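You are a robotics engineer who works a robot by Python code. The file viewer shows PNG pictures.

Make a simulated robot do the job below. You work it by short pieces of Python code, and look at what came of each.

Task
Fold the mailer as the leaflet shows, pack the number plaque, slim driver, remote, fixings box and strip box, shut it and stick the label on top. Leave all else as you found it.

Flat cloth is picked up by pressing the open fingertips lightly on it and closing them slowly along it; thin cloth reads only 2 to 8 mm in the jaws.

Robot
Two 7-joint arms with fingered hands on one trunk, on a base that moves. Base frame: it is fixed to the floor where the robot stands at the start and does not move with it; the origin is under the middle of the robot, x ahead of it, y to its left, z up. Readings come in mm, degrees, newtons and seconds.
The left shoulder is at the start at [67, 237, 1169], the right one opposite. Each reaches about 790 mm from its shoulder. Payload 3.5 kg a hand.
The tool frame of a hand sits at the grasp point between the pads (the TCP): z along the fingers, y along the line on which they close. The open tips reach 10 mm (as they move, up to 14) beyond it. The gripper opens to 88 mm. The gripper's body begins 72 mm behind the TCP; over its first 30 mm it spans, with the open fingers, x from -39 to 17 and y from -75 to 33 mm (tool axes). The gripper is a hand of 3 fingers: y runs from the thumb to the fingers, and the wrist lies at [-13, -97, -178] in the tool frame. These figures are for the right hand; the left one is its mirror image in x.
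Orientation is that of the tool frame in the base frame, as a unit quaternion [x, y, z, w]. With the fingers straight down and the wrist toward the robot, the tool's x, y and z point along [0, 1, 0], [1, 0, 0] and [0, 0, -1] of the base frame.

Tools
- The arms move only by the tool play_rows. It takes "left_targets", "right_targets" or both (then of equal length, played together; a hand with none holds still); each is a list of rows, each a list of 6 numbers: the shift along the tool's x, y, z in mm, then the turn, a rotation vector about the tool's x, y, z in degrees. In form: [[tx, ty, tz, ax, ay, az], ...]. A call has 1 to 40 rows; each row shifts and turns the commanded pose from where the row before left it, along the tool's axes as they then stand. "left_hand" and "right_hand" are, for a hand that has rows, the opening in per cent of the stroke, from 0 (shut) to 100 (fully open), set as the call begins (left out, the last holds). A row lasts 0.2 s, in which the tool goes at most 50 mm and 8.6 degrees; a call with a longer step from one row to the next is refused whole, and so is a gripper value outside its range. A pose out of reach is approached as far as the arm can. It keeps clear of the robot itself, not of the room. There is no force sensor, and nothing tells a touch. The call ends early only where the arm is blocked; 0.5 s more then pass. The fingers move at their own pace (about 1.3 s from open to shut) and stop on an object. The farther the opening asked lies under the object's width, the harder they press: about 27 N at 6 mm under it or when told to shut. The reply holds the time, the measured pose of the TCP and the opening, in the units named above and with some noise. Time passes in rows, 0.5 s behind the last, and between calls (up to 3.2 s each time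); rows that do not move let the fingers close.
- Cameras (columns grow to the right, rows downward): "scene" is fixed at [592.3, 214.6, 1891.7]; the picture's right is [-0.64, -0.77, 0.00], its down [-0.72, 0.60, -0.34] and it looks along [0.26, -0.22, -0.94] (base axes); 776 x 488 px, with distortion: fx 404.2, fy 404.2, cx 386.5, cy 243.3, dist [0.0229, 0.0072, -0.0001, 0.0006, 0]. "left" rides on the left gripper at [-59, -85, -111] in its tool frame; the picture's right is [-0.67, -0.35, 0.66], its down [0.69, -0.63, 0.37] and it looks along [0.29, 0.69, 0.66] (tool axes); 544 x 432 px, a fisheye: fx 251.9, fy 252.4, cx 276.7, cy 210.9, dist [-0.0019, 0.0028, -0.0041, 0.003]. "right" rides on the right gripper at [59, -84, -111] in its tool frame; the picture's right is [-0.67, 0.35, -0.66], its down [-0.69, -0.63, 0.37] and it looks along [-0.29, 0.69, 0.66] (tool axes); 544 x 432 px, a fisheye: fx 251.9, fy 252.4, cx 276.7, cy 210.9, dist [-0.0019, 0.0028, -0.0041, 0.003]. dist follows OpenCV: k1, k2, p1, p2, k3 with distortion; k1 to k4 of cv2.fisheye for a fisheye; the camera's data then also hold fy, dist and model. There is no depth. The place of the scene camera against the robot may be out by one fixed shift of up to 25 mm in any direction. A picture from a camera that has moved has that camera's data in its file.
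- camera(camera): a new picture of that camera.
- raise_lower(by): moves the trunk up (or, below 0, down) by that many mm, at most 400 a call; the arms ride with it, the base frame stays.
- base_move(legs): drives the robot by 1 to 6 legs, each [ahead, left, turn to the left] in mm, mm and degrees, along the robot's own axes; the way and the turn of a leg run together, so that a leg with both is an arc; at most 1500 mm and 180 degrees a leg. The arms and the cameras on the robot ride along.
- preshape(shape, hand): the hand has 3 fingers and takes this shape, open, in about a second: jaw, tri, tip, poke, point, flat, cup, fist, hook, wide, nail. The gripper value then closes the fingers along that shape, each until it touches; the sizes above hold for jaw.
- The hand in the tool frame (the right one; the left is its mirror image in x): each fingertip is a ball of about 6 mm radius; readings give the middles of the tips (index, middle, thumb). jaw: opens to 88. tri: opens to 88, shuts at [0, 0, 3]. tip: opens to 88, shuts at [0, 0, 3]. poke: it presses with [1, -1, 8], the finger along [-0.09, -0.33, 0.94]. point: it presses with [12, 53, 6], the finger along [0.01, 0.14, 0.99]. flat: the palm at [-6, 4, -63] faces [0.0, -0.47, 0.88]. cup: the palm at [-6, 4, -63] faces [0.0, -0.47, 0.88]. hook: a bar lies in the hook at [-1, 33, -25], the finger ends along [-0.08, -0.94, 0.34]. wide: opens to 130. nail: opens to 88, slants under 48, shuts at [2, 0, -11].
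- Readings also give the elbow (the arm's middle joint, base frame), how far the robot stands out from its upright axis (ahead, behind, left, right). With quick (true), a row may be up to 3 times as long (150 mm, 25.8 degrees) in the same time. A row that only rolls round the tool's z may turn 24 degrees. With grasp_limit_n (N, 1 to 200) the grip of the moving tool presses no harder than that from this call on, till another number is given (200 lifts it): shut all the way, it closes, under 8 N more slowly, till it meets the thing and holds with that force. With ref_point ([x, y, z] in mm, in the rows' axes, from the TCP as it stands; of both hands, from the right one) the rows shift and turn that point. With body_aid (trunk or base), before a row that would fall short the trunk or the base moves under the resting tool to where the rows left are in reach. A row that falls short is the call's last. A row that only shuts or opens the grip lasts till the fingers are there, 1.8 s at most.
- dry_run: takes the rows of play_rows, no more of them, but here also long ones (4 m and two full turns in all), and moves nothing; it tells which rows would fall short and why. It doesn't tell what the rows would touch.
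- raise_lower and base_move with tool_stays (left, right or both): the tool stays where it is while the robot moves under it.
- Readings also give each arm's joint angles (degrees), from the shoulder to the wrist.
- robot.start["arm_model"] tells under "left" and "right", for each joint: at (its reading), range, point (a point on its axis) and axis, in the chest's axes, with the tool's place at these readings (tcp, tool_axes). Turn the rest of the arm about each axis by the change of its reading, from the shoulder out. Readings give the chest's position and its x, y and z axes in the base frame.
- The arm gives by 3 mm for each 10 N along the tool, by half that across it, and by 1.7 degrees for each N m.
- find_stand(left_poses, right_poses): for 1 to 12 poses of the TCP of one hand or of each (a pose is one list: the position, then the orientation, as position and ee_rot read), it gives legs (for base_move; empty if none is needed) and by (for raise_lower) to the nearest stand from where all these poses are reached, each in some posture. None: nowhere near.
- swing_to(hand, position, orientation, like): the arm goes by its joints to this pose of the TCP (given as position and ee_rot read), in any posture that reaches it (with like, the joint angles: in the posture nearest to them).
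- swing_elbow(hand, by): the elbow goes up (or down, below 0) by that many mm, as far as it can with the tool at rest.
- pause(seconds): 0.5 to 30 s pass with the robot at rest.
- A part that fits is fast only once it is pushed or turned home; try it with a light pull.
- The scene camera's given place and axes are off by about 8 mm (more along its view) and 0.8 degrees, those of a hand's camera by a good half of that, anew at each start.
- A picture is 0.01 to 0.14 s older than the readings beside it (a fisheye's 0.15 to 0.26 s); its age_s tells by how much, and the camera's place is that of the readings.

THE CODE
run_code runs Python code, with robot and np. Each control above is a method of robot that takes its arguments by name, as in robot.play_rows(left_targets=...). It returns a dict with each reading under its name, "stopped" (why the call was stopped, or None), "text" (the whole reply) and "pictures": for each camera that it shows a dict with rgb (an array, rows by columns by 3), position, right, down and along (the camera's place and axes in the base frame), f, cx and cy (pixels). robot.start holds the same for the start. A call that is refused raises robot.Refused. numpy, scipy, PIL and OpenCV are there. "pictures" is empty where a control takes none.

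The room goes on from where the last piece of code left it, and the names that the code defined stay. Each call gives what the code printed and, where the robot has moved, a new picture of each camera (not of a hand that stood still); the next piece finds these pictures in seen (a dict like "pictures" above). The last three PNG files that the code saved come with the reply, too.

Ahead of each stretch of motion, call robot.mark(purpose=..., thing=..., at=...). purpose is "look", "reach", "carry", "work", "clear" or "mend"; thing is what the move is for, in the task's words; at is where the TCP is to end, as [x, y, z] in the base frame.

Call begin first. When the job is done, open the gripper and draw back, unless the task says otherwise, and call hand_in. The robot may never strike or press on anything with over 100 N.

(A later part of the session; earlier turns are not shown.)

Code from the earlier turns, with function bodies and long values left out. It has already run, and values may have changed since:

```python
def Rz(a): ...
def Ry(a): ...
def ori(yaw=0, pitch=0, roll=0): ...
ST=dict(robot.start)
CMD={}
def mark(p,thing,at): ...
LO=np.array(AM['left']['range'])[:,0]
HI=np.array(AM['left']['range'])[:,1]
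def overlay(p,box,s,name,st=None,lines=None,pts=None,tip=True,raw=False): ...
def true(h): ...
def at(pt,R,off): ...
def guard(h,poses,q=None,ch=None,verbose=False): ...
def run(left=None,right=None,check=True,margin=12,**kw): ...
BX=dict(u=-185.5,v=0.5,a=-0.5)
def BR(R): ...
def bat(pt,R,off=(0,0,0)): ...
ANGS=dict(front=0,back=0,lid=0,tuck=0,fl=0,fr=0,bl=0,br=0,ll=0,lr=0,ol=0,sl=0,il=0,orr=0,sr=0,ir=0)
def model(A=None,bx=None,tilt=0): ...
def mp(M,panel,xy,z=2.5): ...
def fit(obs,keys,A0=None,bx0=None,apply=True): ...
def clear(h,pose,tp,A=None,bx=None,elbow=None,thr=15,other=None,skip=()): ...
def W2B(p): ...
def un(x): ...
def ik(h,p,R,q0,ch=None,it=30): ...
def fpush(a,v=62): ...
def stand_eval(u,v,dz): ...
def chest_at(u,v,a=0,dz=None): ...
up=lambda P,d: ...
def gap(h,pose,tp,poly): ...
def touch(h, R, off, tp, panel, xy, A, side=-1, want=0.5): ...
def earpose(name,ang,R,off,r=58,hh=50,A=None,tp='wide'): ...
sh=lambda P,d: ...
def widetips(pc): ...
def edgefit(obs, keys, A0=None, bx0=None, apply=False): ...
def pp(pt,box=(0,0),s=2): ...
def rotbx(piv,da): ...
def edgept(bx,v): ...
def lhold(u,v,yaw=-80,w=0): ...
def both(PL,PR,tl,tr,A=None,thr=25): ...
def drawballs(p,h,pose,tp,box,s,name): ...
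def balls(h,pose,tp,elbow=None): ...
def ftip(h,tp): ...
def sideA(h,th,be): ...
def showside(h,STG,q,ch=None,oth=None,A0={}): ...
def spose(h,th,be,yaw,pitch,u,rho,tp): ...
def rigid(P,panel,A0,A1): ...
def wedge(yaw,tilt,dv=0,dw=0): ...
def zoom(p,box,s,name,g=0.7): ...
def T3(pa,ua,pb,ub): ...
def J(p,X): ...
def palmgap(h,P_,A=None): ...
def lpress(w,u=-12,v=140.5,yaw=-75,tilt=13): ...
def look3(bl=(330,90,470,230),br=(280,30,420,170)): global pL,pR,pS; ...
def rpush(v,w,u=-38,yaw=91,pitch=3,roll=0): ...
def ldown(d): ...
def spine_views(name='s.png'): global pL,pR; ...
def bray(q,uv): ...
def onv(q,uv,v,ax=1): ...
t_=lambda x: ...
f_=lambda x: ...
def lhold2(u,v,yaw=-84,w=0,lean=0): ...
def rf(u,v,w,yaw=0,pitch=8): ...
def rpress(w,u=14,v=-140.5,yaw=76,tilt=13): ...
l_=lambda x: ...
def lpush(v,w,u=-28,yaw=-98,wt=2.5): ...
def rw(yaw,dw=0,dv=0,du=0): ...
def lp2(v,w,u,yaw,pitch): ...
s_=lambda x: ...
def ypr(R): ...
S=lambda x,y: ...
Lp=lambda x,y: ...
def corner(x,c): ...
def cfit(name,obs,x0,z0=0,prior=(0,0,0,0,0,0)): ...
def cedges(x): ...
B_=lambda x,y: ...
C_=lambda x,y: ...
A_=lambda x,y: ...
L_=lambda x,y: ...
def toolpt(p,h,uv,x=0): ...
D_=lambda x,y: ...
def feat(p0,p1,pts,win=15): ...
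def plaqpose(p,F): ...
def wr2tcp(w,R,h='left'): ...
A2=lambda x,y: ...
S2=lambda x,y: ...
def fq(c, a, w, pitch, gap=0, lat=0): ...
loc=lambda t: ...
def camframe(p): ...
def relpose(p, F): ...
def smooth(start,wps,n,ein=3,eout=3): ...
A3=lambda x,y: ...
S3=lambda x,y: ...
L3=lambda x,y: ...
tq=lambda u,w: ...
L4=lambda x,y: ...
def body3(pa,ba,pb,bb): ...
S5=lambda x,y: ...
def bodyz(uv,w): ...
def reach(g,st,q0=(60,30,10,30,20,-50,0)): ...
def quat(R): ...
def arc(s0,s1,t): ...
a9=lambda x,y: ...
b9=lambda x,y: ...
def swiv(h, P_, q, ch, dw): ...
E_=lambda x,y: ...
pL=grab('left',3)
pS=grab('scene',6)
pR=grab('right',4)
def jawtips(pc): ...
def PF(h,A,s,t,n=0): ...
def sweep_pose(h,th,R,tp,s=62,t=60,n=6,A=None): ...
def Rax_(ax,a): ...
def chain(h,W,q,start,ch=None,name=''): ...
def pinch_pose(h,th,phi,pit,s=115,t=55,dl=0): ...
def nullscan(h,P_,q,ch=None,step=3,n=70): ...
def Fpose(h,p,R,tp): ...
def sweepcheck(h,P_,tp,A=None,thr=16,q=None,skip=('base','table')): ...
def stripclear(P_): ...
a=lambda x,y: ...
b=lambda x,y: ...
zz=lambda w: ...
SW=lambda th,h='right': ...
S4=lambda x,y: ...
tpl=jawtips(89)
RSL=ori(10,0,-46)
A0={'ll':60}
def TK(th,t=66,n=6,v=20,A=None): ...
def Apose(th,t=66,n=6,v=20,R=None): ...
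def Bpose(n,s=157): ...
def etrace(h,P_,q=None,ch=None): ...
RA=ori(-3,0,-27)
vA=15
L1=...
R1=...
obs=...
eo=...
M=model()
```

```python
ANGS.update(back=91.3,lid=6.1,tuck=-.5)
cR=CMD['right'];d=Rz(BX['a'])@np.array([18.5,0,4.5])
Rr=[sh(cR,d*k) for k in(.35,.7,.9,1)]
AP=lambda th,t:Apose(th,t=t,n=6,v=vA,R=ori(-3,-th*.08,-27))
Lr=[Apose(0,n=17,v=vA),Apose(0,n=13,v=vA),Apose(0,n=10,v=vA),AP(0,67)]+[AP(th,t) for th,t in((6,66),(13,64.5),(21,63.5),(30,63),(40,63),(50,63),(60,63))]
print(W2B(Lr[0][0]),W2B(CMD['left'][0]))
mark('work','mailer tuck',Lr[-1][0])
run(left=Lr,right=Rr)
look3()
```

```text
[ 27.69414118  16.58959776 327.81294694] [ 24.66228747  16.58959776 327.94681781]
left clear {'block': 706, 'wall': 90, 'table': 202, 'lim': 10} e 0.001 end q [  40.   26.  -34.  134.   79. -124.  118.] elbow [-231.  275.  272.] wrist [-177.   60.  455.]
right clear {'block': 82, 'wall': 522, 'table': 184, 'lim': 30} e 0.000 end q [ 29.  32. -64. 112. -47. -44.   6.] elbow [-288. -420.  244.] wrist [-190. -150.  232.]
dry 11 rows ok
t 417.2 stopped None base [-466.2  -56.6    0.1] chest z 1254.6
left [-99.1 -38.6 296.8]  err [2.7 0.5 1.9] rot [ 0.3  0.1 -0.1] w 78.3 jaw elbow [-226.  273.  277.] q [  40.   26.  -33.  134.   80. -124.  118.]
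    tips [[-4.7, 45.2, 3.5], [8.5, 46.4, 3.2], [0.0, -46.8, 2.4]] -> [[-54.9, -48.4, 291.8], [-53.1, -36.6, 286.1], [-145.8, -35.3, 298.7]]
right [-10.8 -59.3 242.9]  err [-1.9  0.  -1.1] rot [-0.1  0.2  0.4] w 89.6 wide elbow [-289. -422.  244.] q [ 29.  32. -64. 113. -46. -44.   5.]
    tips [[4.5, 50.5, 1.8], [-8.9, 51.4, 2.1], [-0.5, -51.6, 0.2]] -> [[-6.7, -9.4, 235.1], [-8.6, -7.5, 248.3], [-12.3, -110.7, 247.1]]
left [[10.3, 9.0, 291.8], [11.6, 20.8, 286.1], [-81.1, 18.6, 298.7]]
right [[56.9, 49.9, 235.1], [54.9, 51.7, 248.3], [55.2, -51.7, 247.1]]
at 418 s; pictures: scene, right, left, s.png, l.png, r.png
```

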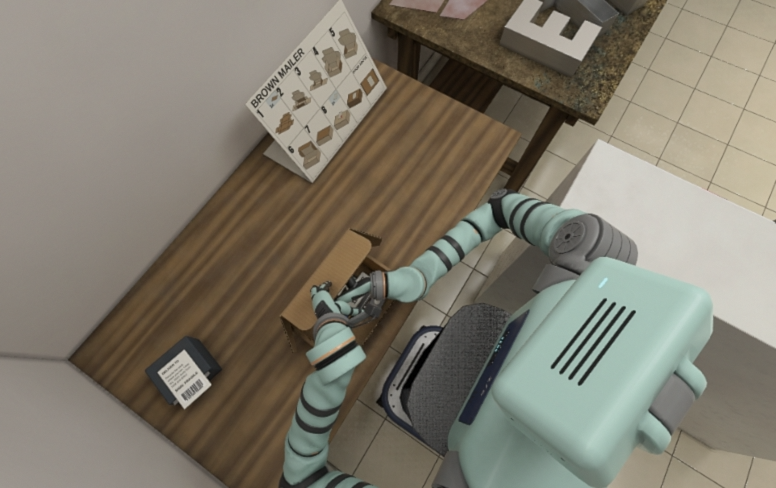

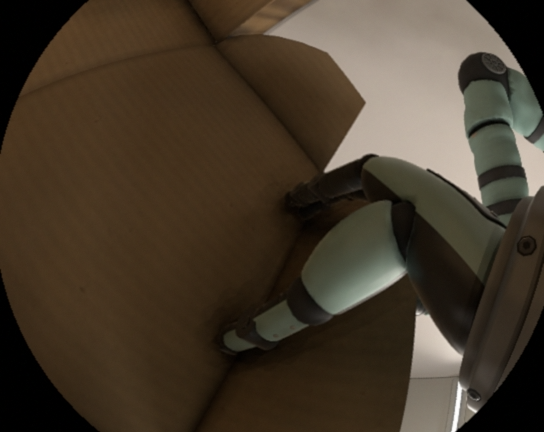

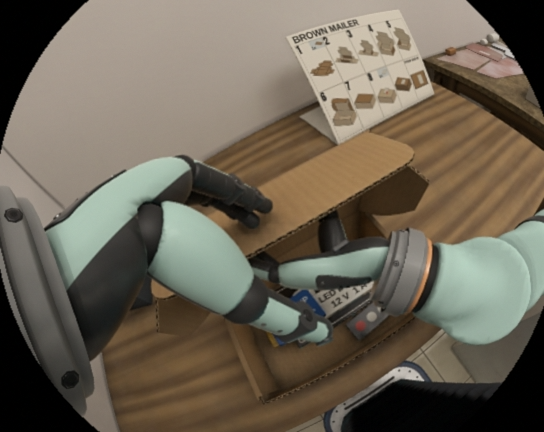

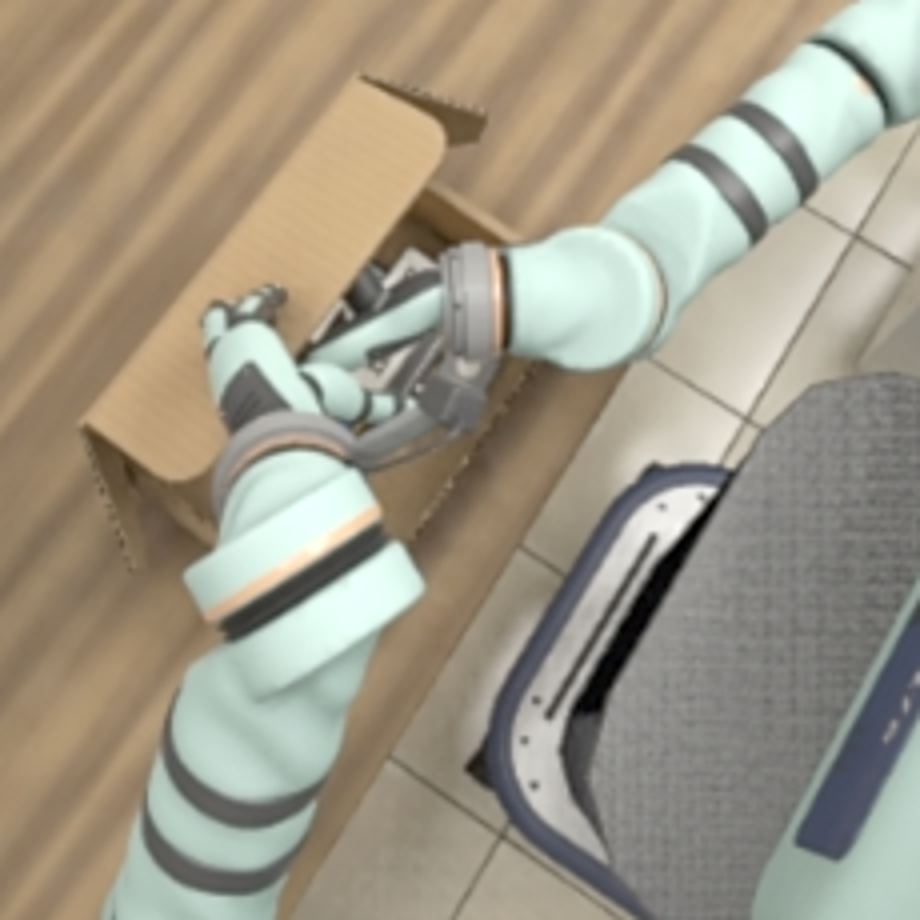

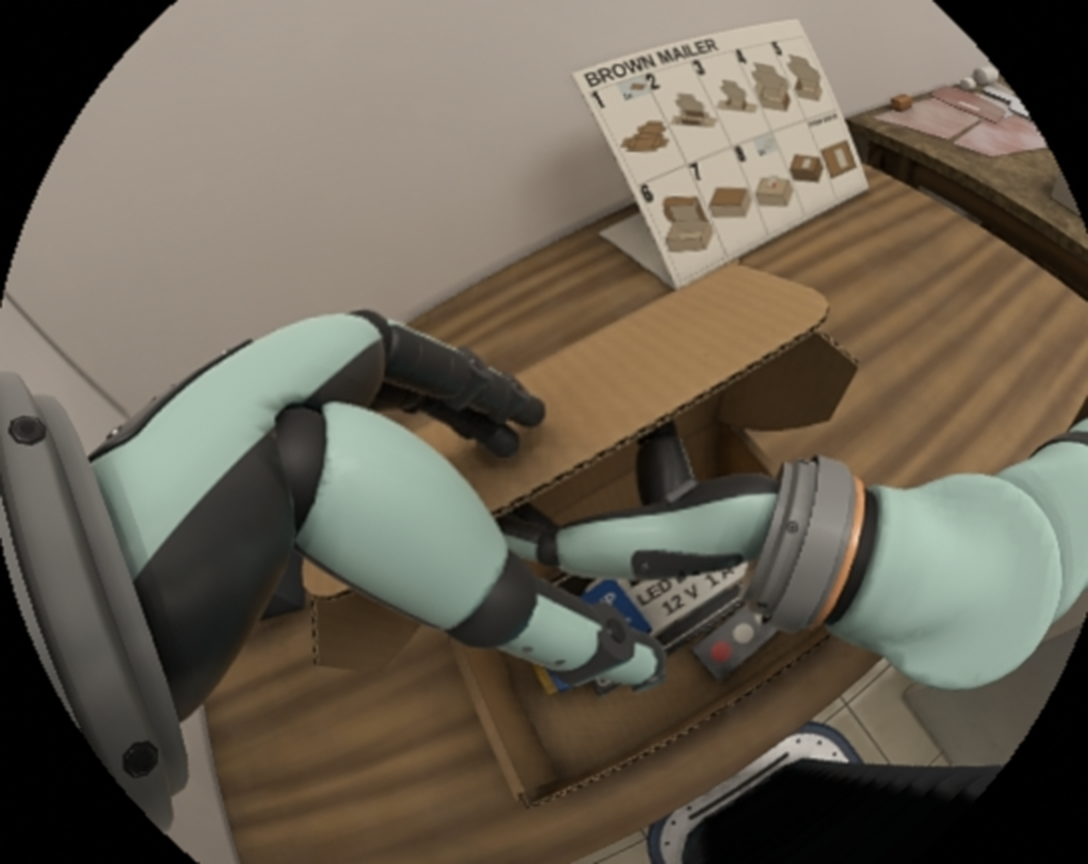

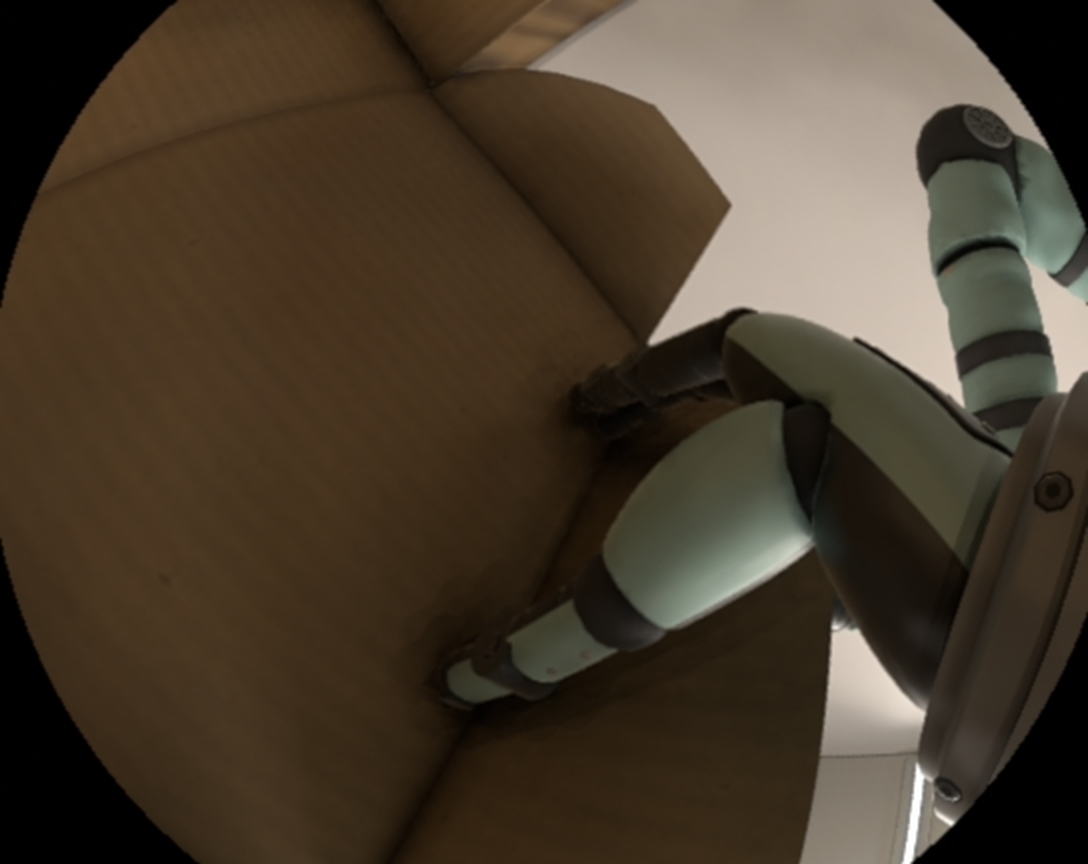

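```python
ANGS.update(tuck=58)
def LA(phi,**k): return {'lid':90+phi-ANGS['back'],**k}
def OC(h,phi,th,R0,tp,s=118,t=57,n=6):
    sg=1 if h=='left' else -1;k='ll' if sg>0 else 'lr'
    return at(PF(h,LA(phi,**{k:th}),s,t,n),BR(Ry(-phi)@R0),np.array(tp[2])*[-sg,1,1])
R0r=ori(20,0,45);R0l=ori(-15,0,-40);tpr=widetips(46);tpq=jawtips(67)
ph0=ANGS['back']+ANGS['lid']-90
for h,R0,tp in(('right',R0r,tpr),('left',R0l,tpq)):
    for ph in(ph0,30,50):
        P_=OC(h,ph,93,R0,tp);print(h,round(ph),W2B(P_[0]).round(),clear(h,P_,tp,LA(ph,ll=93,lr=93,tuck=66),thr=12))
PRr=sh(OC('right',ph0,64,R0r,tpr,t=58),Rz(BX['a'])@np.array([8,-22,0]));PRl=sh(OC('left',ph0,57.5,R0l,tpq,t=60),Rz(BX['a'])@np.array([6,20,0]))
print(W2B(PRr[0]),W2B(PRl[0]),clear('right',PRr,tpr,{'tuck':66},thr=25),clear('left',PRl,tpq,{'tuck':66},thr=25))
R1=smooth(CMD['right'],[bat([42,-3,222],Ry(-95)@ori(90)),bat([10,-12,190],Ry(-78)@ori(88)),bat([-38,-55,178],Ry(-55)@ori(80)@Rz(0)),bat([-62,-135,186],Ry(-30)@ori(55,0,20))],12,ein=2,eout=0)
R2=smooth(R1[-1],[bat([-45,-200,195],Ry(-15)@ori(35,0,38)),bat([10,-205,200],Ry(-ph0)@R0r),bat([52,-190,202],Ry(-ph0)@R0r),PRr],13,ein=0,eout=2)
L1=[CMD['left']]*3+[AP(th,t) for th,t in((65,62.5),(73,62),(82,62),(91,62),(98,62),(102,62))]
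L2=smooth(L1[-1],[AP(80,62),sh(AP(60,62),[0,10,6]),Fpose('left',[28,90,305],ori(-3,0,-28),tpq),Fpose('left',[60,150,285],ori(-6,3,-33),tpq),Fpose('left',[88,160,240],Ry(-ph0)@R0l,tpq),PRl],15,ein=1,eout=2)
tk=[58,58,58,65,73,82,91,98,102,102,102,102]
q=sweepcheck('right',R1,widetips(62),[{'tuck':t} for t in tk],thr=12);q=sweepcheck('right',R2,tpr,{'tuck':66},q=q,thr=14);guard('right',R1+R2);etrace('right',R1+R2+[OC('right',p,93,R0r,tpr) for p in(ph0,20,35,50)])
sweepcheck('left',L2[3:],tpq,{'tuck':66},thr=12,q=etrace('left',L1));etrace('left',L1+L2+[OC('left',p,93,R0l,tpq) for p in(ph0,20,35,50)])
both(L1,R1,tpl,widetips(65))
```

```text
right 7 [  46. -116.  205.] {'index/lid': 2, 'middle/lid': 6, 'middle/lr': 11, 'thumb/lr': 1}
right 30 [   5. -116.  182.] {'index/lid': 2, 'middle/lid': 6, 'middle/lr': 11, 'thumb/lr': 1}
right 50 [ -22. -116.  149.] {'index/lid': 2, 'middle/lid': 6, 'middle/lr': 11, 'thumb/lr': 1}
left 7 [ 47. 119. 205.] {'index/lid': 3, 'middle/lid': 7, 'index/ll': 11, 'middle/ll': 7, 'thumb/ll': 1}
left 30 [  5. 119. 182.] {'index/lid': 3, 'middle/lid': 7, 'index/ll': 11, 'middle/ll': 7, 'thumb/ll': 1}
left 50 [-22. 119. 149.] {'index/lid': 3, 'middle/lid': 7, 'index/ll': 11, 'middle/ll': 7, 'thumb/ll': 1}
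[  62.80843319 -165.50786865  206.39430316] [ 63.55579353 172.82911844 206.86740465] {'thumb/lr': 24} {'thumb/ll': 21}
max step 27 mm 9.0 deg
max step 25 mm 6.2 deg
max step 24 mm 4.2 deg
   right 0 [ 50.  -1. 233.] {'index/lid': 6, 'middle/lid': 6, 'thumb/lid': 6, 'middle/tuck': 12}
   right 2 [ -56. -178.  191.] {'middle/lr': 11}
   right 3 [ -53. -188.  192.] {'middle/lr': 13}
right clear {'block': 42, 'wall': 523, 'table': 182, 'lim': 5} e 0.001 end q [ 42.  70. -60. 105. 115. -21.  14.] elbow [-290. -551.  406.] wrist [ -75. -382.  316.]
  el v [-419, -421, -427, -436, -450, -468, -483, -497, -512, -527, -542, -556, -567, -576, -582, -585, -586, -586, -585, -582, -578, -570, -560, -554, -551, -536, -546, -533, -505] 
  q4 max 138 q6 -57..5 lim 5 end [  0.  47. -37. 114.   5.   6.  42.] [-431. -505.  257.]
  el v [274, 274, 274, 274, 275, 275, 276, 276, 276] 
  q4 max 133 q6 -123..-118 lim 10 end [  33.   25.  -35.  131.   73. -118.  111.] [-259.  276.  249.]
  el v [274, 274, 274, 274, 275, 275, 276, 276, 276, 275, 276, 282, 293, 307, 318, 327, 334, 336, 333, 326, 318, 310, 305, 303, 278, 261, 242, 230] 
  q4 max 134 q6 -123..-46 lim 9 end [-13.   9.  -5. 112.  98. -46. -49.] [-501.  230.  181.]
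hands (42, 0, 'middle', 'middle')
at 418 s; pictures: none, as the robot has not moved
```

```python
R0r=ori(15,0,40)
PRr=sh(OC('right',ph0,64,R0r,tpr,t=58),Rz(BX['a'])@np.array([7,-20,0]))
V={'a':[bat([42,-3,222],Ry(-95)@ori(90)),bat([10,-12,190],Ry(-78)@ori(88)),bat([-38,-50,172],Ry(-50)@ori(75)),bat([-66,-120,172],Ry(-20)@ori(45,0,10)),bat([-60,-190,185],Ry(-8)@ori(22,0,28)),bat([5,-205,198],Ry(-ph0)@R0r),bat([50,-188,203],Ry(-ph0)@R0r),PRr],
'b':[bat([42,-3,222],Ry(-95)@ori(90)),bat([10,-12,190],Ry(-78)@ori(85)),bat([-35,-40,165],Ry(-50)@ori(60)),bat([-66,-100,160],Ry(-25)@ori(25,0,0)),bat([-60,-185,170],Ry(-10)@ori(5,0,20)),bat([5,-205,190],Ry(-ph0)@ori(5,0,35)),bat([50,-188,203],Ry(-ph0)@R0r),PRr]}
TL=[OC('right',p,93,R0r,tpr) for p in(ph0,15,25,35,43,50)]
for k,W in V.items():
    Rr=smooth(CMD['right'],W,26,ein=2,eout=2);print(k);q=etrace('right',Rr);etrace('right',TL,q)
    for dw in(-60,-110):
        q2=swiv('right',PRr,q,None,dw);print(' swivel',dw);etrace('right',[PRr]+TL,q2);guard('right',[PRr]+TL,q2)
```

```text
max step 36 mm 7.3 deg
a
  el v [-419, -420, -425, -431, -436, -442, -451, -460, -466, -470, -475, -480, -486, -494, -503, -514, -526, -538, -548, -556, -560, -558, -551, -539, -530, -525] 
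  q4 max 139 q6 -68..-43 lim 4 end [ 21.  54. -27. 110.  83. -48.  43.] [-332. -525.  310.]
  el v [-506, -505, -499, -490, -484, -479] 
  q4 max 121 q6 -50..2 lim 22 end [ -6.  40. -32. 116.  25.   2.  17.] [-465. -479.  235.]
 swivel -60
  el v [-476, -455, -449, -440, -439, -454, -487] 
  q4 max 121 q6 -67..4 lim 22 end [ -5.  42. -34. 116.  62.   5. -20.] [-457. -487.  241.]
right clear {'block': 0, 'wall': 687, 'table': 201, 'lim': 22} e 0.001 end q [ -5.  42. -34. 116.  62.   5. -20.] elbow [-457. -487.  241.] wrist [-235. -314.  185.]
 swivel -110
  el v [-385, -359, -347, -330, -320, -318, -317] 
  q4 max 121 q6 -90..-44 lim 22 end [-17.   5.  -4. 115.  93. -45. -49.] [-522. -317.  182.]
right clear {'block': 48, 'wall': 682, 'table': 170, 'lim': 22} e 0.001 end q [-17.   5.  -4. 115.  93. -45. -49.] elbow [-522. -317.  182.] wrist [-235. -314.  185.]
max step 36 mm 7.3 deg
b
  el v [-419, -420, -424, -429, -430, -430, -429, -430, -431, -428, -419, -410, -402, -393, -384, -384, -392, -403, -414, -424, -444, -458, -468, -470, -463, -458] 
  q4 max 140 q6 -79..-43 lim 3 end [ 15.  34.  -8. 109.  83. -72.  40.] [-350. -458.  237.]
  el v [-436, -429, -419, -416, -433, -501] 
  q4 max 121 q6 -72..10 lim 22 end [ -2.  46. -39. 116.  78.  10. -35.] [-442. -501.  253.]
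 swivel -60
  el v [-316, -283, -269, -250, -236, -229, -225] 
  q4 max 121 q6 -106..-68 lim 8 end [-16. -14.   9. 115.  92. -68. -48.] [-508. -225.  187.]
right clear {'block': 108, 'wall': 590, 'table': 160, 'lim': 8} e 0.001 end q [-16. -14.   9. 115.  92. -68. -48.] elbow [-508. -225.  187.] wrist [-235. -314.  185.]
 swivel -110
  el v [-316, -283, -269, -250, -236, -229, -225] 
  q4 max 121 q6 -106..-68 lim 8 end [-16. -14.   9. 115.  92. -68. -48.] [-508. -225.  187.]
right clear {'block': 108, 'wall': 590, 'table': 160, 'lim': 8} e 0.001 end q [-16. -14.   9. 115.  92. -68. -48.] elbow [-508. -225.  187.] wrist [-235. -314.  185.]
at 418 s; pictures: none, as the robot has not moved
```

```python
def OC(h,phi,th,R0,tp,s=118,t=57,n=6,rel=0):
    sg=1 if h=='left' else -1;k='ll' if sg>0 else 'lr'
    return at(PF(h,LA(phi,**{k:th}),s,t,n),BR(Ry(-phi-rel)@R0),np.array(tp[2])*[-sg,1,1])
R0r=ori(16,0,33);R0l=ori(-16,0,-33)
REL=lambda p:np.interp(p,[ph0,48],[0,-14])
for h,R0,tp in(('right',R0r,tpr),('left',R0l,tpq)):
    for ph in(ph0,30,48):
        P_=OC(h,ph,93,R0,tp,rel=REL(ph),s=120);print(h,round(ph),W2B(P_[0]).round(),clear(h,P_,tp,LA(ph,ll=93,lr=93,tuck=66),thr=14))
PRr=sh(OC('right',ph0,64,R0r,tpr,t=58,s=120),Rz(BX['a'])@np.array([7,-18,0]));PRl=sh(OC('left',ph0,57.5,R0l,tpq,t=60,s=120),Rz(BX['a'])@np.array([5,16,0]))
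W=[bat([42,-3,222],Ry(-95)@ori(90)),bat([12,-12,186],Ry(-75)@ori(85)),bat([-28,-40,155],Ry(-42)@ori(62)),bat([-60,-100,148],Ry(-12)@ori(28,0,0)),bat([-62,-180,160],ori(5,0,15)),bat([-10,-208,182],Ry(-4)@ori(2,0,27)),bat([45,-190,202],Ry(-ph0)@ori(12,0,32)),PRr]
Rr=smooth(CMD['right'],W,27,ein=2,eout=2);q=etrace('right',Rr)
TLr=[OC('right',p,93,R0r,tpr,rel=REL(p),s=120) for p in(ph0,15,25,35,43,48)];TLl=[OC('left',p,93,R0l,tpq,rel=REL(p),s=120) for p in(ph0,15,25,35,43,48)]
etrace('right',TLr,q);guard('right',Rr+TLr)
tk=[58,58,58,65,73,82,91,98,102,102,102,102,102]+[66]*14
sweepcheck('right',Rr,widetips(55),[{'tuck':t} for t in tk],thr=14)
L2=smooth(L1[-1],[AP(80,62),sh(AP(60,62),[0,10,6]),Fpose('left',[28,90,305],ori(-3,0,-28),tpq),Fpose('left',[60,150,285],ori(-8,3,-30),tpq),Fpose('left',[88,160,240],Ry(-ph0)@R0l,tpq),PRl],15,ein=1,eout=2)
etrace('left',L1+L2+TLl);both(L1,Rr[:13],tpl,widetips(65))
```

```text
right 7 [  47. -118.  208.] {'index/lid': 4, 'middle/lid': 7, 'index/tuck': 12, 'index/lr': 11, 'middle/lr': 8, 'thumb/lr': 1}
right 30 [   6. -118.  180.] {'index/lid': 4, 'middle/lid': 6, 'index/lr': 13, 'middle/lr': 7, 'thumb/lr': 1}
right 48 [ -15. -118.  148.] {'index/lid': 2, 'middle/lid': 4, 'index/lr': 13, 'middle/lr': 5, 'thumb/lr': 1}
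left 7 [ 46. 118. 208.] {'index/lid': 3, 'middle/lid': 7, 'index/tuck': 12, 'index/ll': 11, 'middle/ll': 7, 'thumb/ll': 1}
left 30 [  6. 118. 180.] {'index/lid': 3, 'middle/lid': 5, 'index/ll': 12, 'middle/ll': 6, 'thumb/ll': 1}
left 48 [-15. 118. 148.] {'index/lid': 2, 'middle/lid': 3, 'index/ll': 12, 'middle/ll': 5, 'thumb/ll': 1}
max step 32 mm 7.3 deg
  el v [-419, -420, -423, -428, -431, -430, -430, -431, -432, -435, -429, -421, -412, -404, -395, -386, -381, -381, -382, -383, -388, -400, -404, -412, -413, -409, -405] 
  q4 max 137 q6 -100..-43 lim 6 end [ 15.  22.  -1. 113.  77. -89.  41.] [-345. -405.  210.]
  el v [-381, -375, -366, -358, -357, -359] 
  q4 max 124 q6 -89..-45 lim 19 end [-12.  13. -11. 122.  57. -46.  -4.] [-499. -359.  184.]
right clear {'block': 8, 'wall': 523, 'table': 172, 'lim': 6} e 0.001 end q [-12.  13. -11. 122.  57. -46.  -4.] elbow [-499. -359.  184.] wrist [-222. -299.  231.]
   right 0 [ 51.  -1. 235.] {'index/lid': 3, 'middle/lid': 4, 'thumb/lid': 3, 'middle/tuck': 9, 'thumb/tuck': 13}
   right 18 [ -62. -149.  153.] {'middle/lr': 1}
   right 19 [ -62. -169.  157.] {'index/lr': 8, 'middle/lr': 14}
max step 23 mm 3.4 deg
  el v [274, 274, 274, 274, 275, 275, 276, 276, 276, 275, 276, 282, 293, 306, 318, 327, 335, 339, 337, 330, 322, 314, 308, 305, 282, 277, 268, 259, 256, 256] 
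  q4 max 134 q6 -123..-48 lim 9 end [ -9.  15. -10. 119.  65. -49.  -8.] [-480.  256.  183.]
hands (31, 8, 'middle', 'middle')
at 418 s; pictures: none, as the robot has not moved
```

```python
def blk(E): E=np.atleast_2d(E);return np.linalg.norm(np.c_[np.maximum(E[:,0]+405,0),np.maximum(E[:,1]+477,0),np.maximum(E[:,2]-150,0)],axis=1)-70
def elb(h,P_,q=None):
    q=np.array(ST[h+'_joint angles'] if q is None else q,float);E=[];Q=[]
    for p_ in P_:
        q,e,el,wr=ik(h,*p_,q);E.append(el);Q.append(q)
    return np.array(E),np.array(Q)
import io,contextlib
def qs(*a,**k):
    with contextlib.redirect_stdout(io.StringIO()): return smooth(*a,**k)
E,Q=elb('right',Rr+TLr);print(np.c_[E.round(),blk(E).round(),Q[:,3].round()].astype(int).tolist())
for nm,W in {'c':[bat([42,-3,222],Ry(-92)@ori(90)),bat([12,-6,180],Ry(-65)@ori(85)),bat([-25,-20,145],Ry(-28)@ori(65)),bat([-62,-85,142],Ry(0)@ori(30,0,0)),bat([-74,-175,155],ori(5,-5,12)),bat([-15,-208,180],Ry(-2)@ori(0,0,25)),bat([45,-190,202],Ry(-ph0)@ori(10,0,31)),PRr],
 'd':[bat([42,-3,222],Ry(-92)@ori(90)),bat([12,-6,180],Ry(-65)@ori(80)),bat([-25,-15,145],Ry(-28)@ori(52)),bat([-62,-75,140],Ry(0)@ori(15,0,0)),bat([-74,-175,150],ori(-3,-5,10)),bat([-15,-208,178],Ry(-2)@ori(-2,0,24)),bat([45,-190,202],Ry(-ph0)@ori(10,0,31)),PRr]}.items():
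    Rr=smooth(CMD['right'],W,28,ein=2,eout=2);E,Q=elb('right',Rr+TLr);print(nm,blk(E).round().astype(int).tolist(),Q[:,3].max().round(),np.minimum(Q-LO,HI-Q).min().round(),E[27].round(),E[-1].round(),Q[-1].round())
    sweepcheck('right',Rr,widetips(55),[{'tuck':t} for t in tk+[66]],thr=12);both(L1,Rr[:14],tpl,widetips(65));V[nm]=Rr
```

```text
[[-297, -419, 239, 81, 112], [-310, -420, 232, 68, 112], [-318, -423, 230, 60, 115], [-322, -428, 230, 56, 117], [-326, -431, 230, 52, 120], [-336, -430, 226, 42, 121], [-346, -430, 222, 34, 123], [-354, -431, 219, 27, 124], [-362, -432, 217, 22, 126], [-368, -435, 217, 17, 127], [-380, -429, 211, 11, 129], [-394, -421, 204, 9, 130], [-407, -412, 198, 11, 131], [-419, -404, 193, 15, 133], [-429, -395, 190, 21, 134], [-437, -386, 186, 28, 135], [-445, -381, 185, 32, 136], [-454, -381, 185, 32, 137], [-460, -382, 185, 31, 138], [-463, -383, 186, 31, 138], [-466, -388, 188, 26, 138], [-455, -400, 191, 17, 134], [-434, -404, 193, 14, 129], [-401, -412, 199, 11, 122], [-372, -413, 205, 21, 116], [-354, -409, 209, 34, 114], [-345, -405, 210, 41, 113], [-348, -381, 201, 52, 116], [-379, -375, 190, 43, 120], [-420, -366, 182, 46, 124], [-459, -358, 179, 52, 124], [-486, -357, 181, 54, 123], [-499, -359, 184, 53, 122]]
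max step 35 mm 7.5 deg
c [84, 75, 70, 69, 71, 74, 69, 64, 61, 58, 56, 51, 45, 40, 37, 35, 35, 33, 27, 21, 19, 11, 7, 7, 7, 16, 29, 37, 46, 34, 34, 40, 42, 41] 138.0 6.0 [-345. -417.  215.] [-496. -373.  186.] [-12.  16. -13. 122.  55. -43.  -1.]
   right 0 [ 52.  -1. 237.] {'index/lid': 2, 'middle/lid': 2, 'thumb/lid': 2, 'middle/tuck': 7, 'thumb/tuck': 11}
   right 1 [ 44.  -3. 225.] {'index/lid': 12, 'middle/lid': 11, 'thumb/lid': 12}
   right 19 [ -72. -146.  149.] {'middle/lr': 9}
hands (26, 8, 'thumb', 'palm')
max step 36 mm 7.6 deg
d [84, 75, 67, 63, 61, 60, 52, 46, 42, 40, 40, 41, 51, 64, 79, 96, 113, 131, 132, 131, 136, 128, 115, 104, 92, 90, 95, 100, 122, 123, 132, 141, 145, 146] 138.0 6.0 [-340. -325.  192.] [-503. -263.  180.] [-14.  -6.   1. 122.  66. -64. -17.]
   right 0 [ 52.  -1. 237.] {'index/lid': 2, 'middle/lid': 2, 'thumb/lid': 2, 'middle/tuck': 7, 'thumb/tuck': 11}
   right 1 [ 44.  -3. 225.] {'middle/lid': 11, 'thumb/lid': 12}
   right 19 [ -72. -135.  144.] {'middle/lr': 11}
hands (24, 8, 'thumb', 'palm')
at 418 s; pictures: none, as the robot has not moved
```

```python
Rr=V['d']
L1=[CMD['left']]*4+[AP(th,t) for th,t in((63,62.5),(69,62),(77,62),(85,62),(92,62),(98,62),(102,62),(103,62))]
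both(L1,Rr[:12],tpl,widetips(60))
mark('work','mailer tuck',L1[-1][0])
run(left=L1,right=Rr[:12],rh=46)
look3()
```

```text
hands (24, 11, 'middle', 'middle')
left clear {'block': 702, 'wall': 89, 'table': 183, 'lim': 10} e 0.000 end q [  33.   25.  -35.  131.   73. -118.  111.] elbow [-260.  276.  249.] wrist [-172.   60.  417.]
right clear {'block': 39, 'wall': 519, 'table': 178, 'lim': 20} e 0.000 end q [ 13.  21. -47. 123.  16. -71.  24.] elbow [-368. -383.  195.] wrist [-222. -150.  279.]
dry 12 rows ok
t 420.5 stopped None base [-466.2  -56.7    0.1] chest z 1254.4
left [-106.2  -39.5  252.1]  err [ 0.7 -0.7  0.3] rot [ 0.3  0.8 -0.3] w 78.0 jaw elbow [-254.  276.  252.] q [  34.   25.  -35.  131.   74. -119.  112.]
    tips [[-5.1, 44.4, 3.9], [9.5, 42.9, 3.5], [0.0, -46.8, 2.4]] -> [[-63.3, -50.0, 243.9], [-64.5, -36.6, 238.0], [-152.6, -36.2, 257.3]]
right [-92.4 -72.5 145. ]  err [-1.3 -1.4 -0. ] rot [-0.1  0.4 -0. ] w 61.3 wide elbow [-365. -385.  194.] q [ 13.  22. -47. 124.  16. -72.  25.]
    tips [[5.0, 35.9, 3.6], [-9.2, 35.2, 3.0], [-0.3, -36.5, 3.2]] -> [[-73.4, -41.9, 150.1], [-64.5, -51.5, 155.7], [-111.8, -100.7, 131.9]]
left [[1.9, 7.1, 243.9], [0.2, 20.5, 238.0], [-87.9, 17.5, 257.3]]
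right [[-8.5, 14.8, 150.1], [0.8, 5.5, 155.7], [-44.6, -45.5, 131.9]]
at 421 s; pictures: scene, right, left, s.png, l.png, r.png
```

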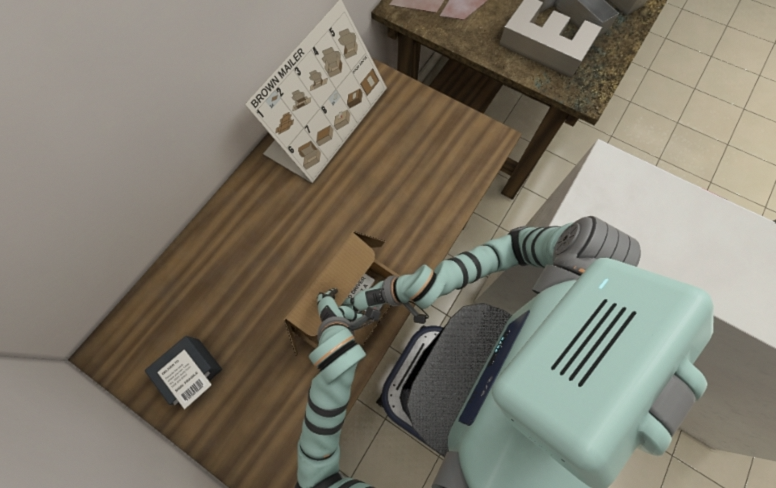

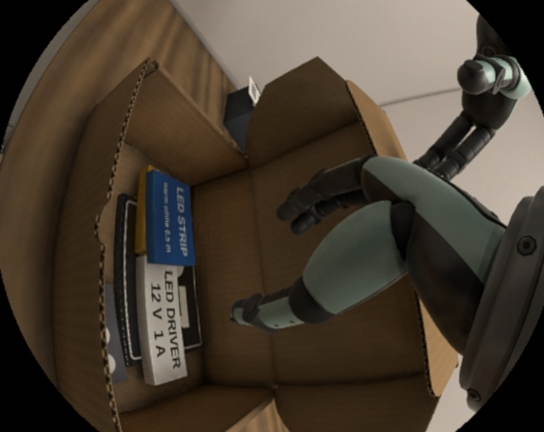

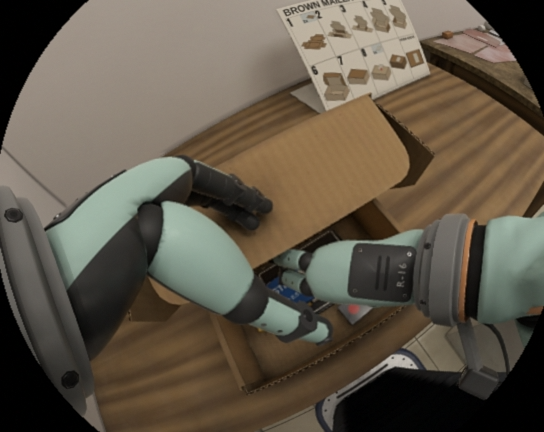

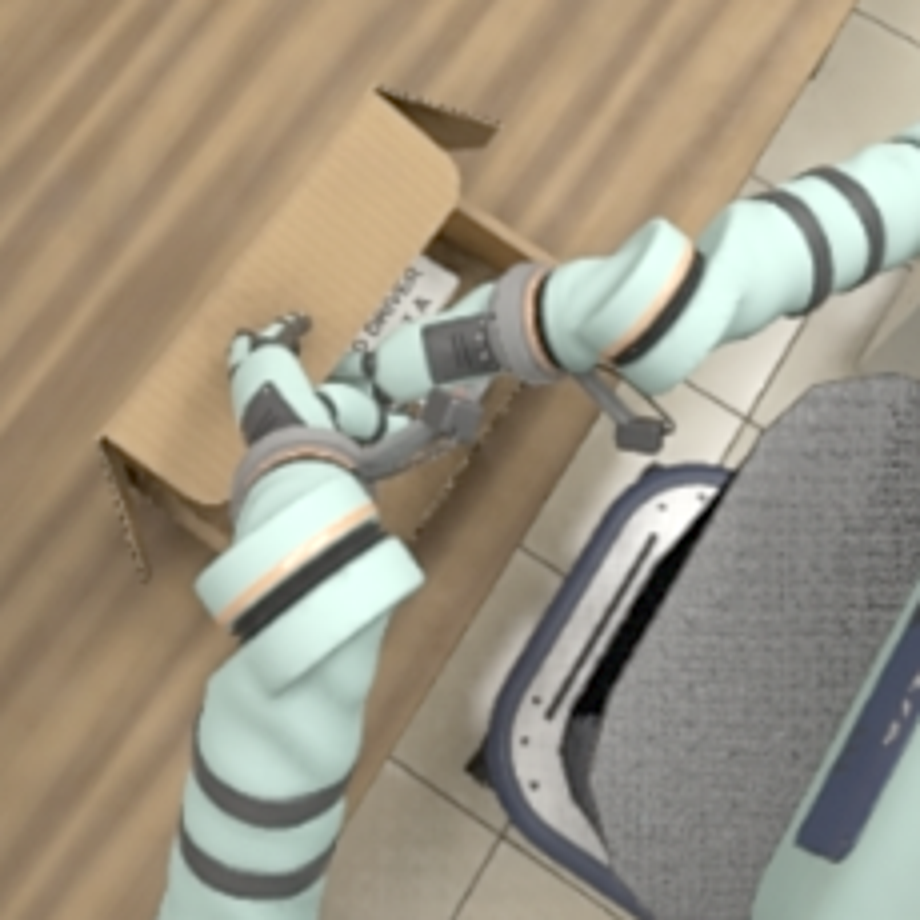

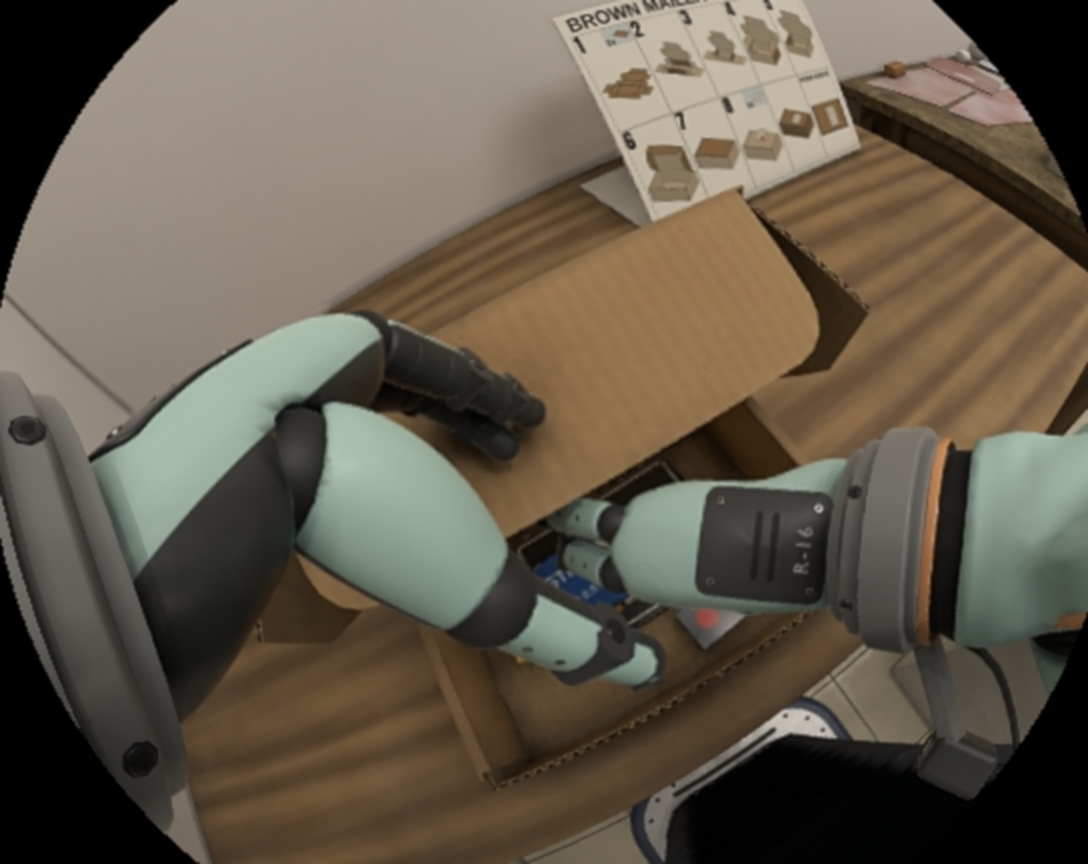

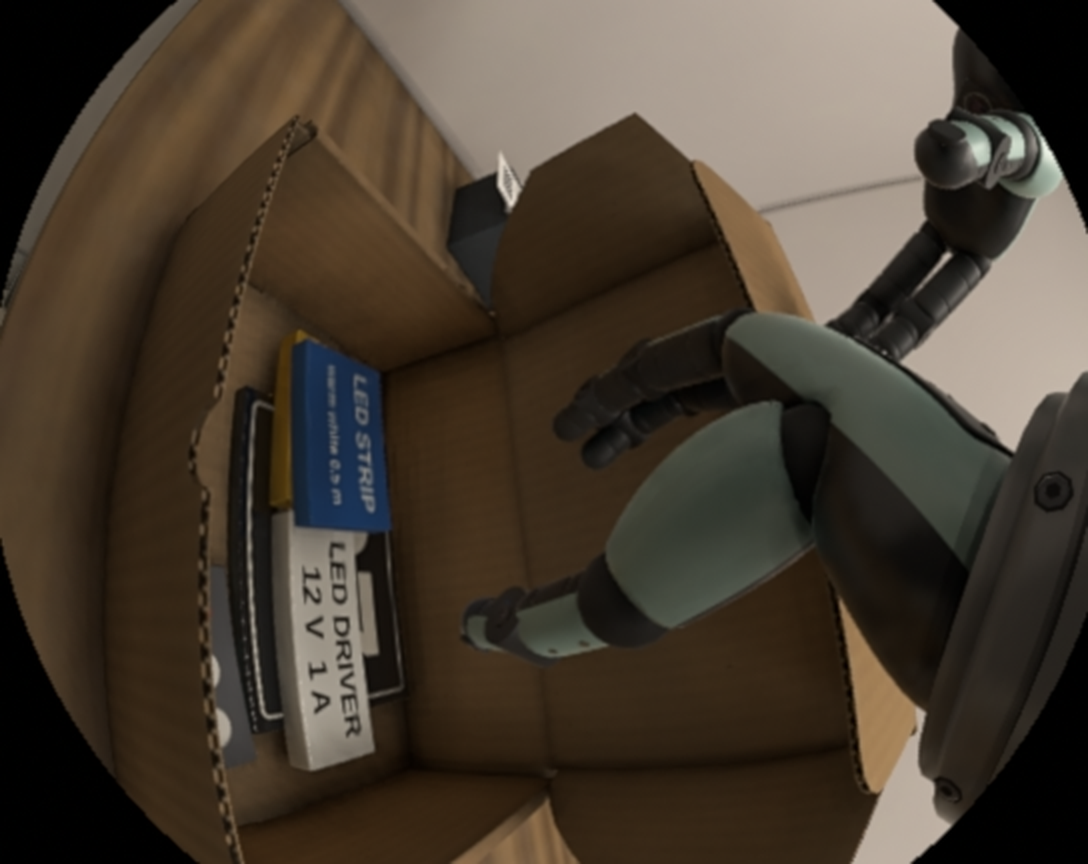

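```python
obs=[(pS,'lr',(310,-200.5),S4(499,127)),(pS,'lid',(343.5,-122),S4(378,88)),(pS,'ll',(310,200.5),S4(146,579)),(pR,'ll',(310,200.5),Lp(635,114)),(pR,'ll',(250,200.5),Lp(531,172)),(pR,'lid',(174.5,122),Lp(498,338)),(pR,'lid',(174.5,-122),Lp(550,772)),(pL,'lr',(310,-200.5),Lp(868,309)),(pL,'lid',(343.5,-122),Lp(740,188))]
fit(obs,['back','lid','lr','ll'])
eo=[(pR,'tuck',((423.5,-98),(423.5,98)),[Lp(710,215),Lp(748,300),Lp(833,600),Lp(852,730)],1.2),(pL,'tuck',((423.5,-98),(423.5,98)),[Lp(520,530),Lp(650,457),Lp(780,377)],0)]
edgefit(eo,['tuck'])
ANGS.update(LA(8.5,tuck=70));ph0=8.5
PRr=sh(OC('right',ph0,64,R0r,tpr,t=58,s=120),Rz(BX['a'])@np.array([7,-18,0]));PRl=sh(OC('left',ph0,57.5,R0l,tpq,t=60,s=120),Rz(BX['a'])@np.array([5,16,0]))
R2=smooth(CMD['right'],[bat([-66,-75,140],ori(15,0,0)),bat([-79,-135,143],ori(3,-3,5)),bat([-76,-185,152],ori(-3,-5,12)),bat([-15,-210,178],Ry(-2)@ori(-2,0,24)),bat([45,-190,202],Ry(-ph0)@ori(10,0,31)),PRr],17,ein=1,eout=2)
L2=smooth(CMD['left'],[AP(82,62),sh(AP(64,62),[0,10,6]),Fpose('left',[28,90,302],ori(-3,0,-28),tpq),Fpose('left',[60,152,283],ori(-8,3,-30),tpq),Fpose('left',[88,162,240],Ry(-ph0)@R0l,tpq),PRl],17,ein=1,eout=2)
sweepcheck('right',R2,tpr,thr=14);sweepcheck('left',L2[3:],jawtips(72),thr=14);both(L2,R2,tpl,tpr)
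mark('reach','mailer lid',PRr[0])
run(left=L2,right=R2,lh=67)
look3()
```

```text
{'back': 90.2, 'lid': 12.5, 'lr': 63.3, 'll': 56.7} res [ 0.3  0.3 -0.4  0.3  1.3  2.2 -0.4 -3.4 -0.3 -3.5  0.9 -0.   2.1 -3.  -0.7 -0.3 -0.9 -0.7]
{'tuck': 106.2} res [-1.   0.3  0.1  0.2  0.2 -0.8 -1.1]
max step 35 mm 7.5 deg
max step 21 mm 3.1 deg
hands (34, 0, 'thumb', 'palm')
left clear {'block': 703, 'wall': 25, 'table': 180, 'lim': 8} e 0.000 end q [ 18.  25.  -3. 108.  81. -86.  35.] elbow [-330.  304.  220.] wrist [-77. 242. 340.]
right clear {'block': 45, 'wall': 512, 'table': 161, 'lim': 5} e 0.001 end q [  16.    5.   12.  113.   75. -105.   34.] elbow [-344. -324.  191.] wrist [ -99. -349.  340.]
dry 17 rows ok
t 424.6 stopped None base [-466.2  -56.7    0.1] chest z 1254.6
left [  3.9 108.1 208.3]  err [ 1.6 -0.4 -0.2] rot [0.5 0.6 0. ] w 60.4 jaw elbow [-326.  303.  222.] q [ 18.  25.  -2. 108.  81. -88.  36.]
    tips [[-5.3, 34.9, 4.3], [8.5, 34.5, 4.4], [0.4, -36.4, 3.7]] -> [[34.7, 90.8, 211.8], [39.0, 101.9, 204.7], [-30.4, 117.9, 200.2]]
right [  -9.9 -223.7  208.3]  err [ 0.5 -0.9  0.1] rot [-0.1  0.4  0.1] w 61.3 wide elbow [-348. -420.  216.] q [ 15.  26.  -3. 114.  77. -85.  41.]
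    tips [[5.0, 35.9, 3.6], [-9.2, 35.2, 3.0], [-0.3, -36.5, 3.2]] -> [[23.2, -209.1, 212.6], [26.4, -221.2, 205.8], [-44.9, -231.1, 200.4]]
left [[94.5, 151.5, 211.8], [98.3, 162.8, 204.7], [28.3, 176.1, 200.2]]
right [[94.5, -148.6, 212.6], [98.2, -160.5, 205.8], [27.2, -173.2, 200.4]]
at 425 s; pictures: scene, right, left, s.png, l.png, r.png
```

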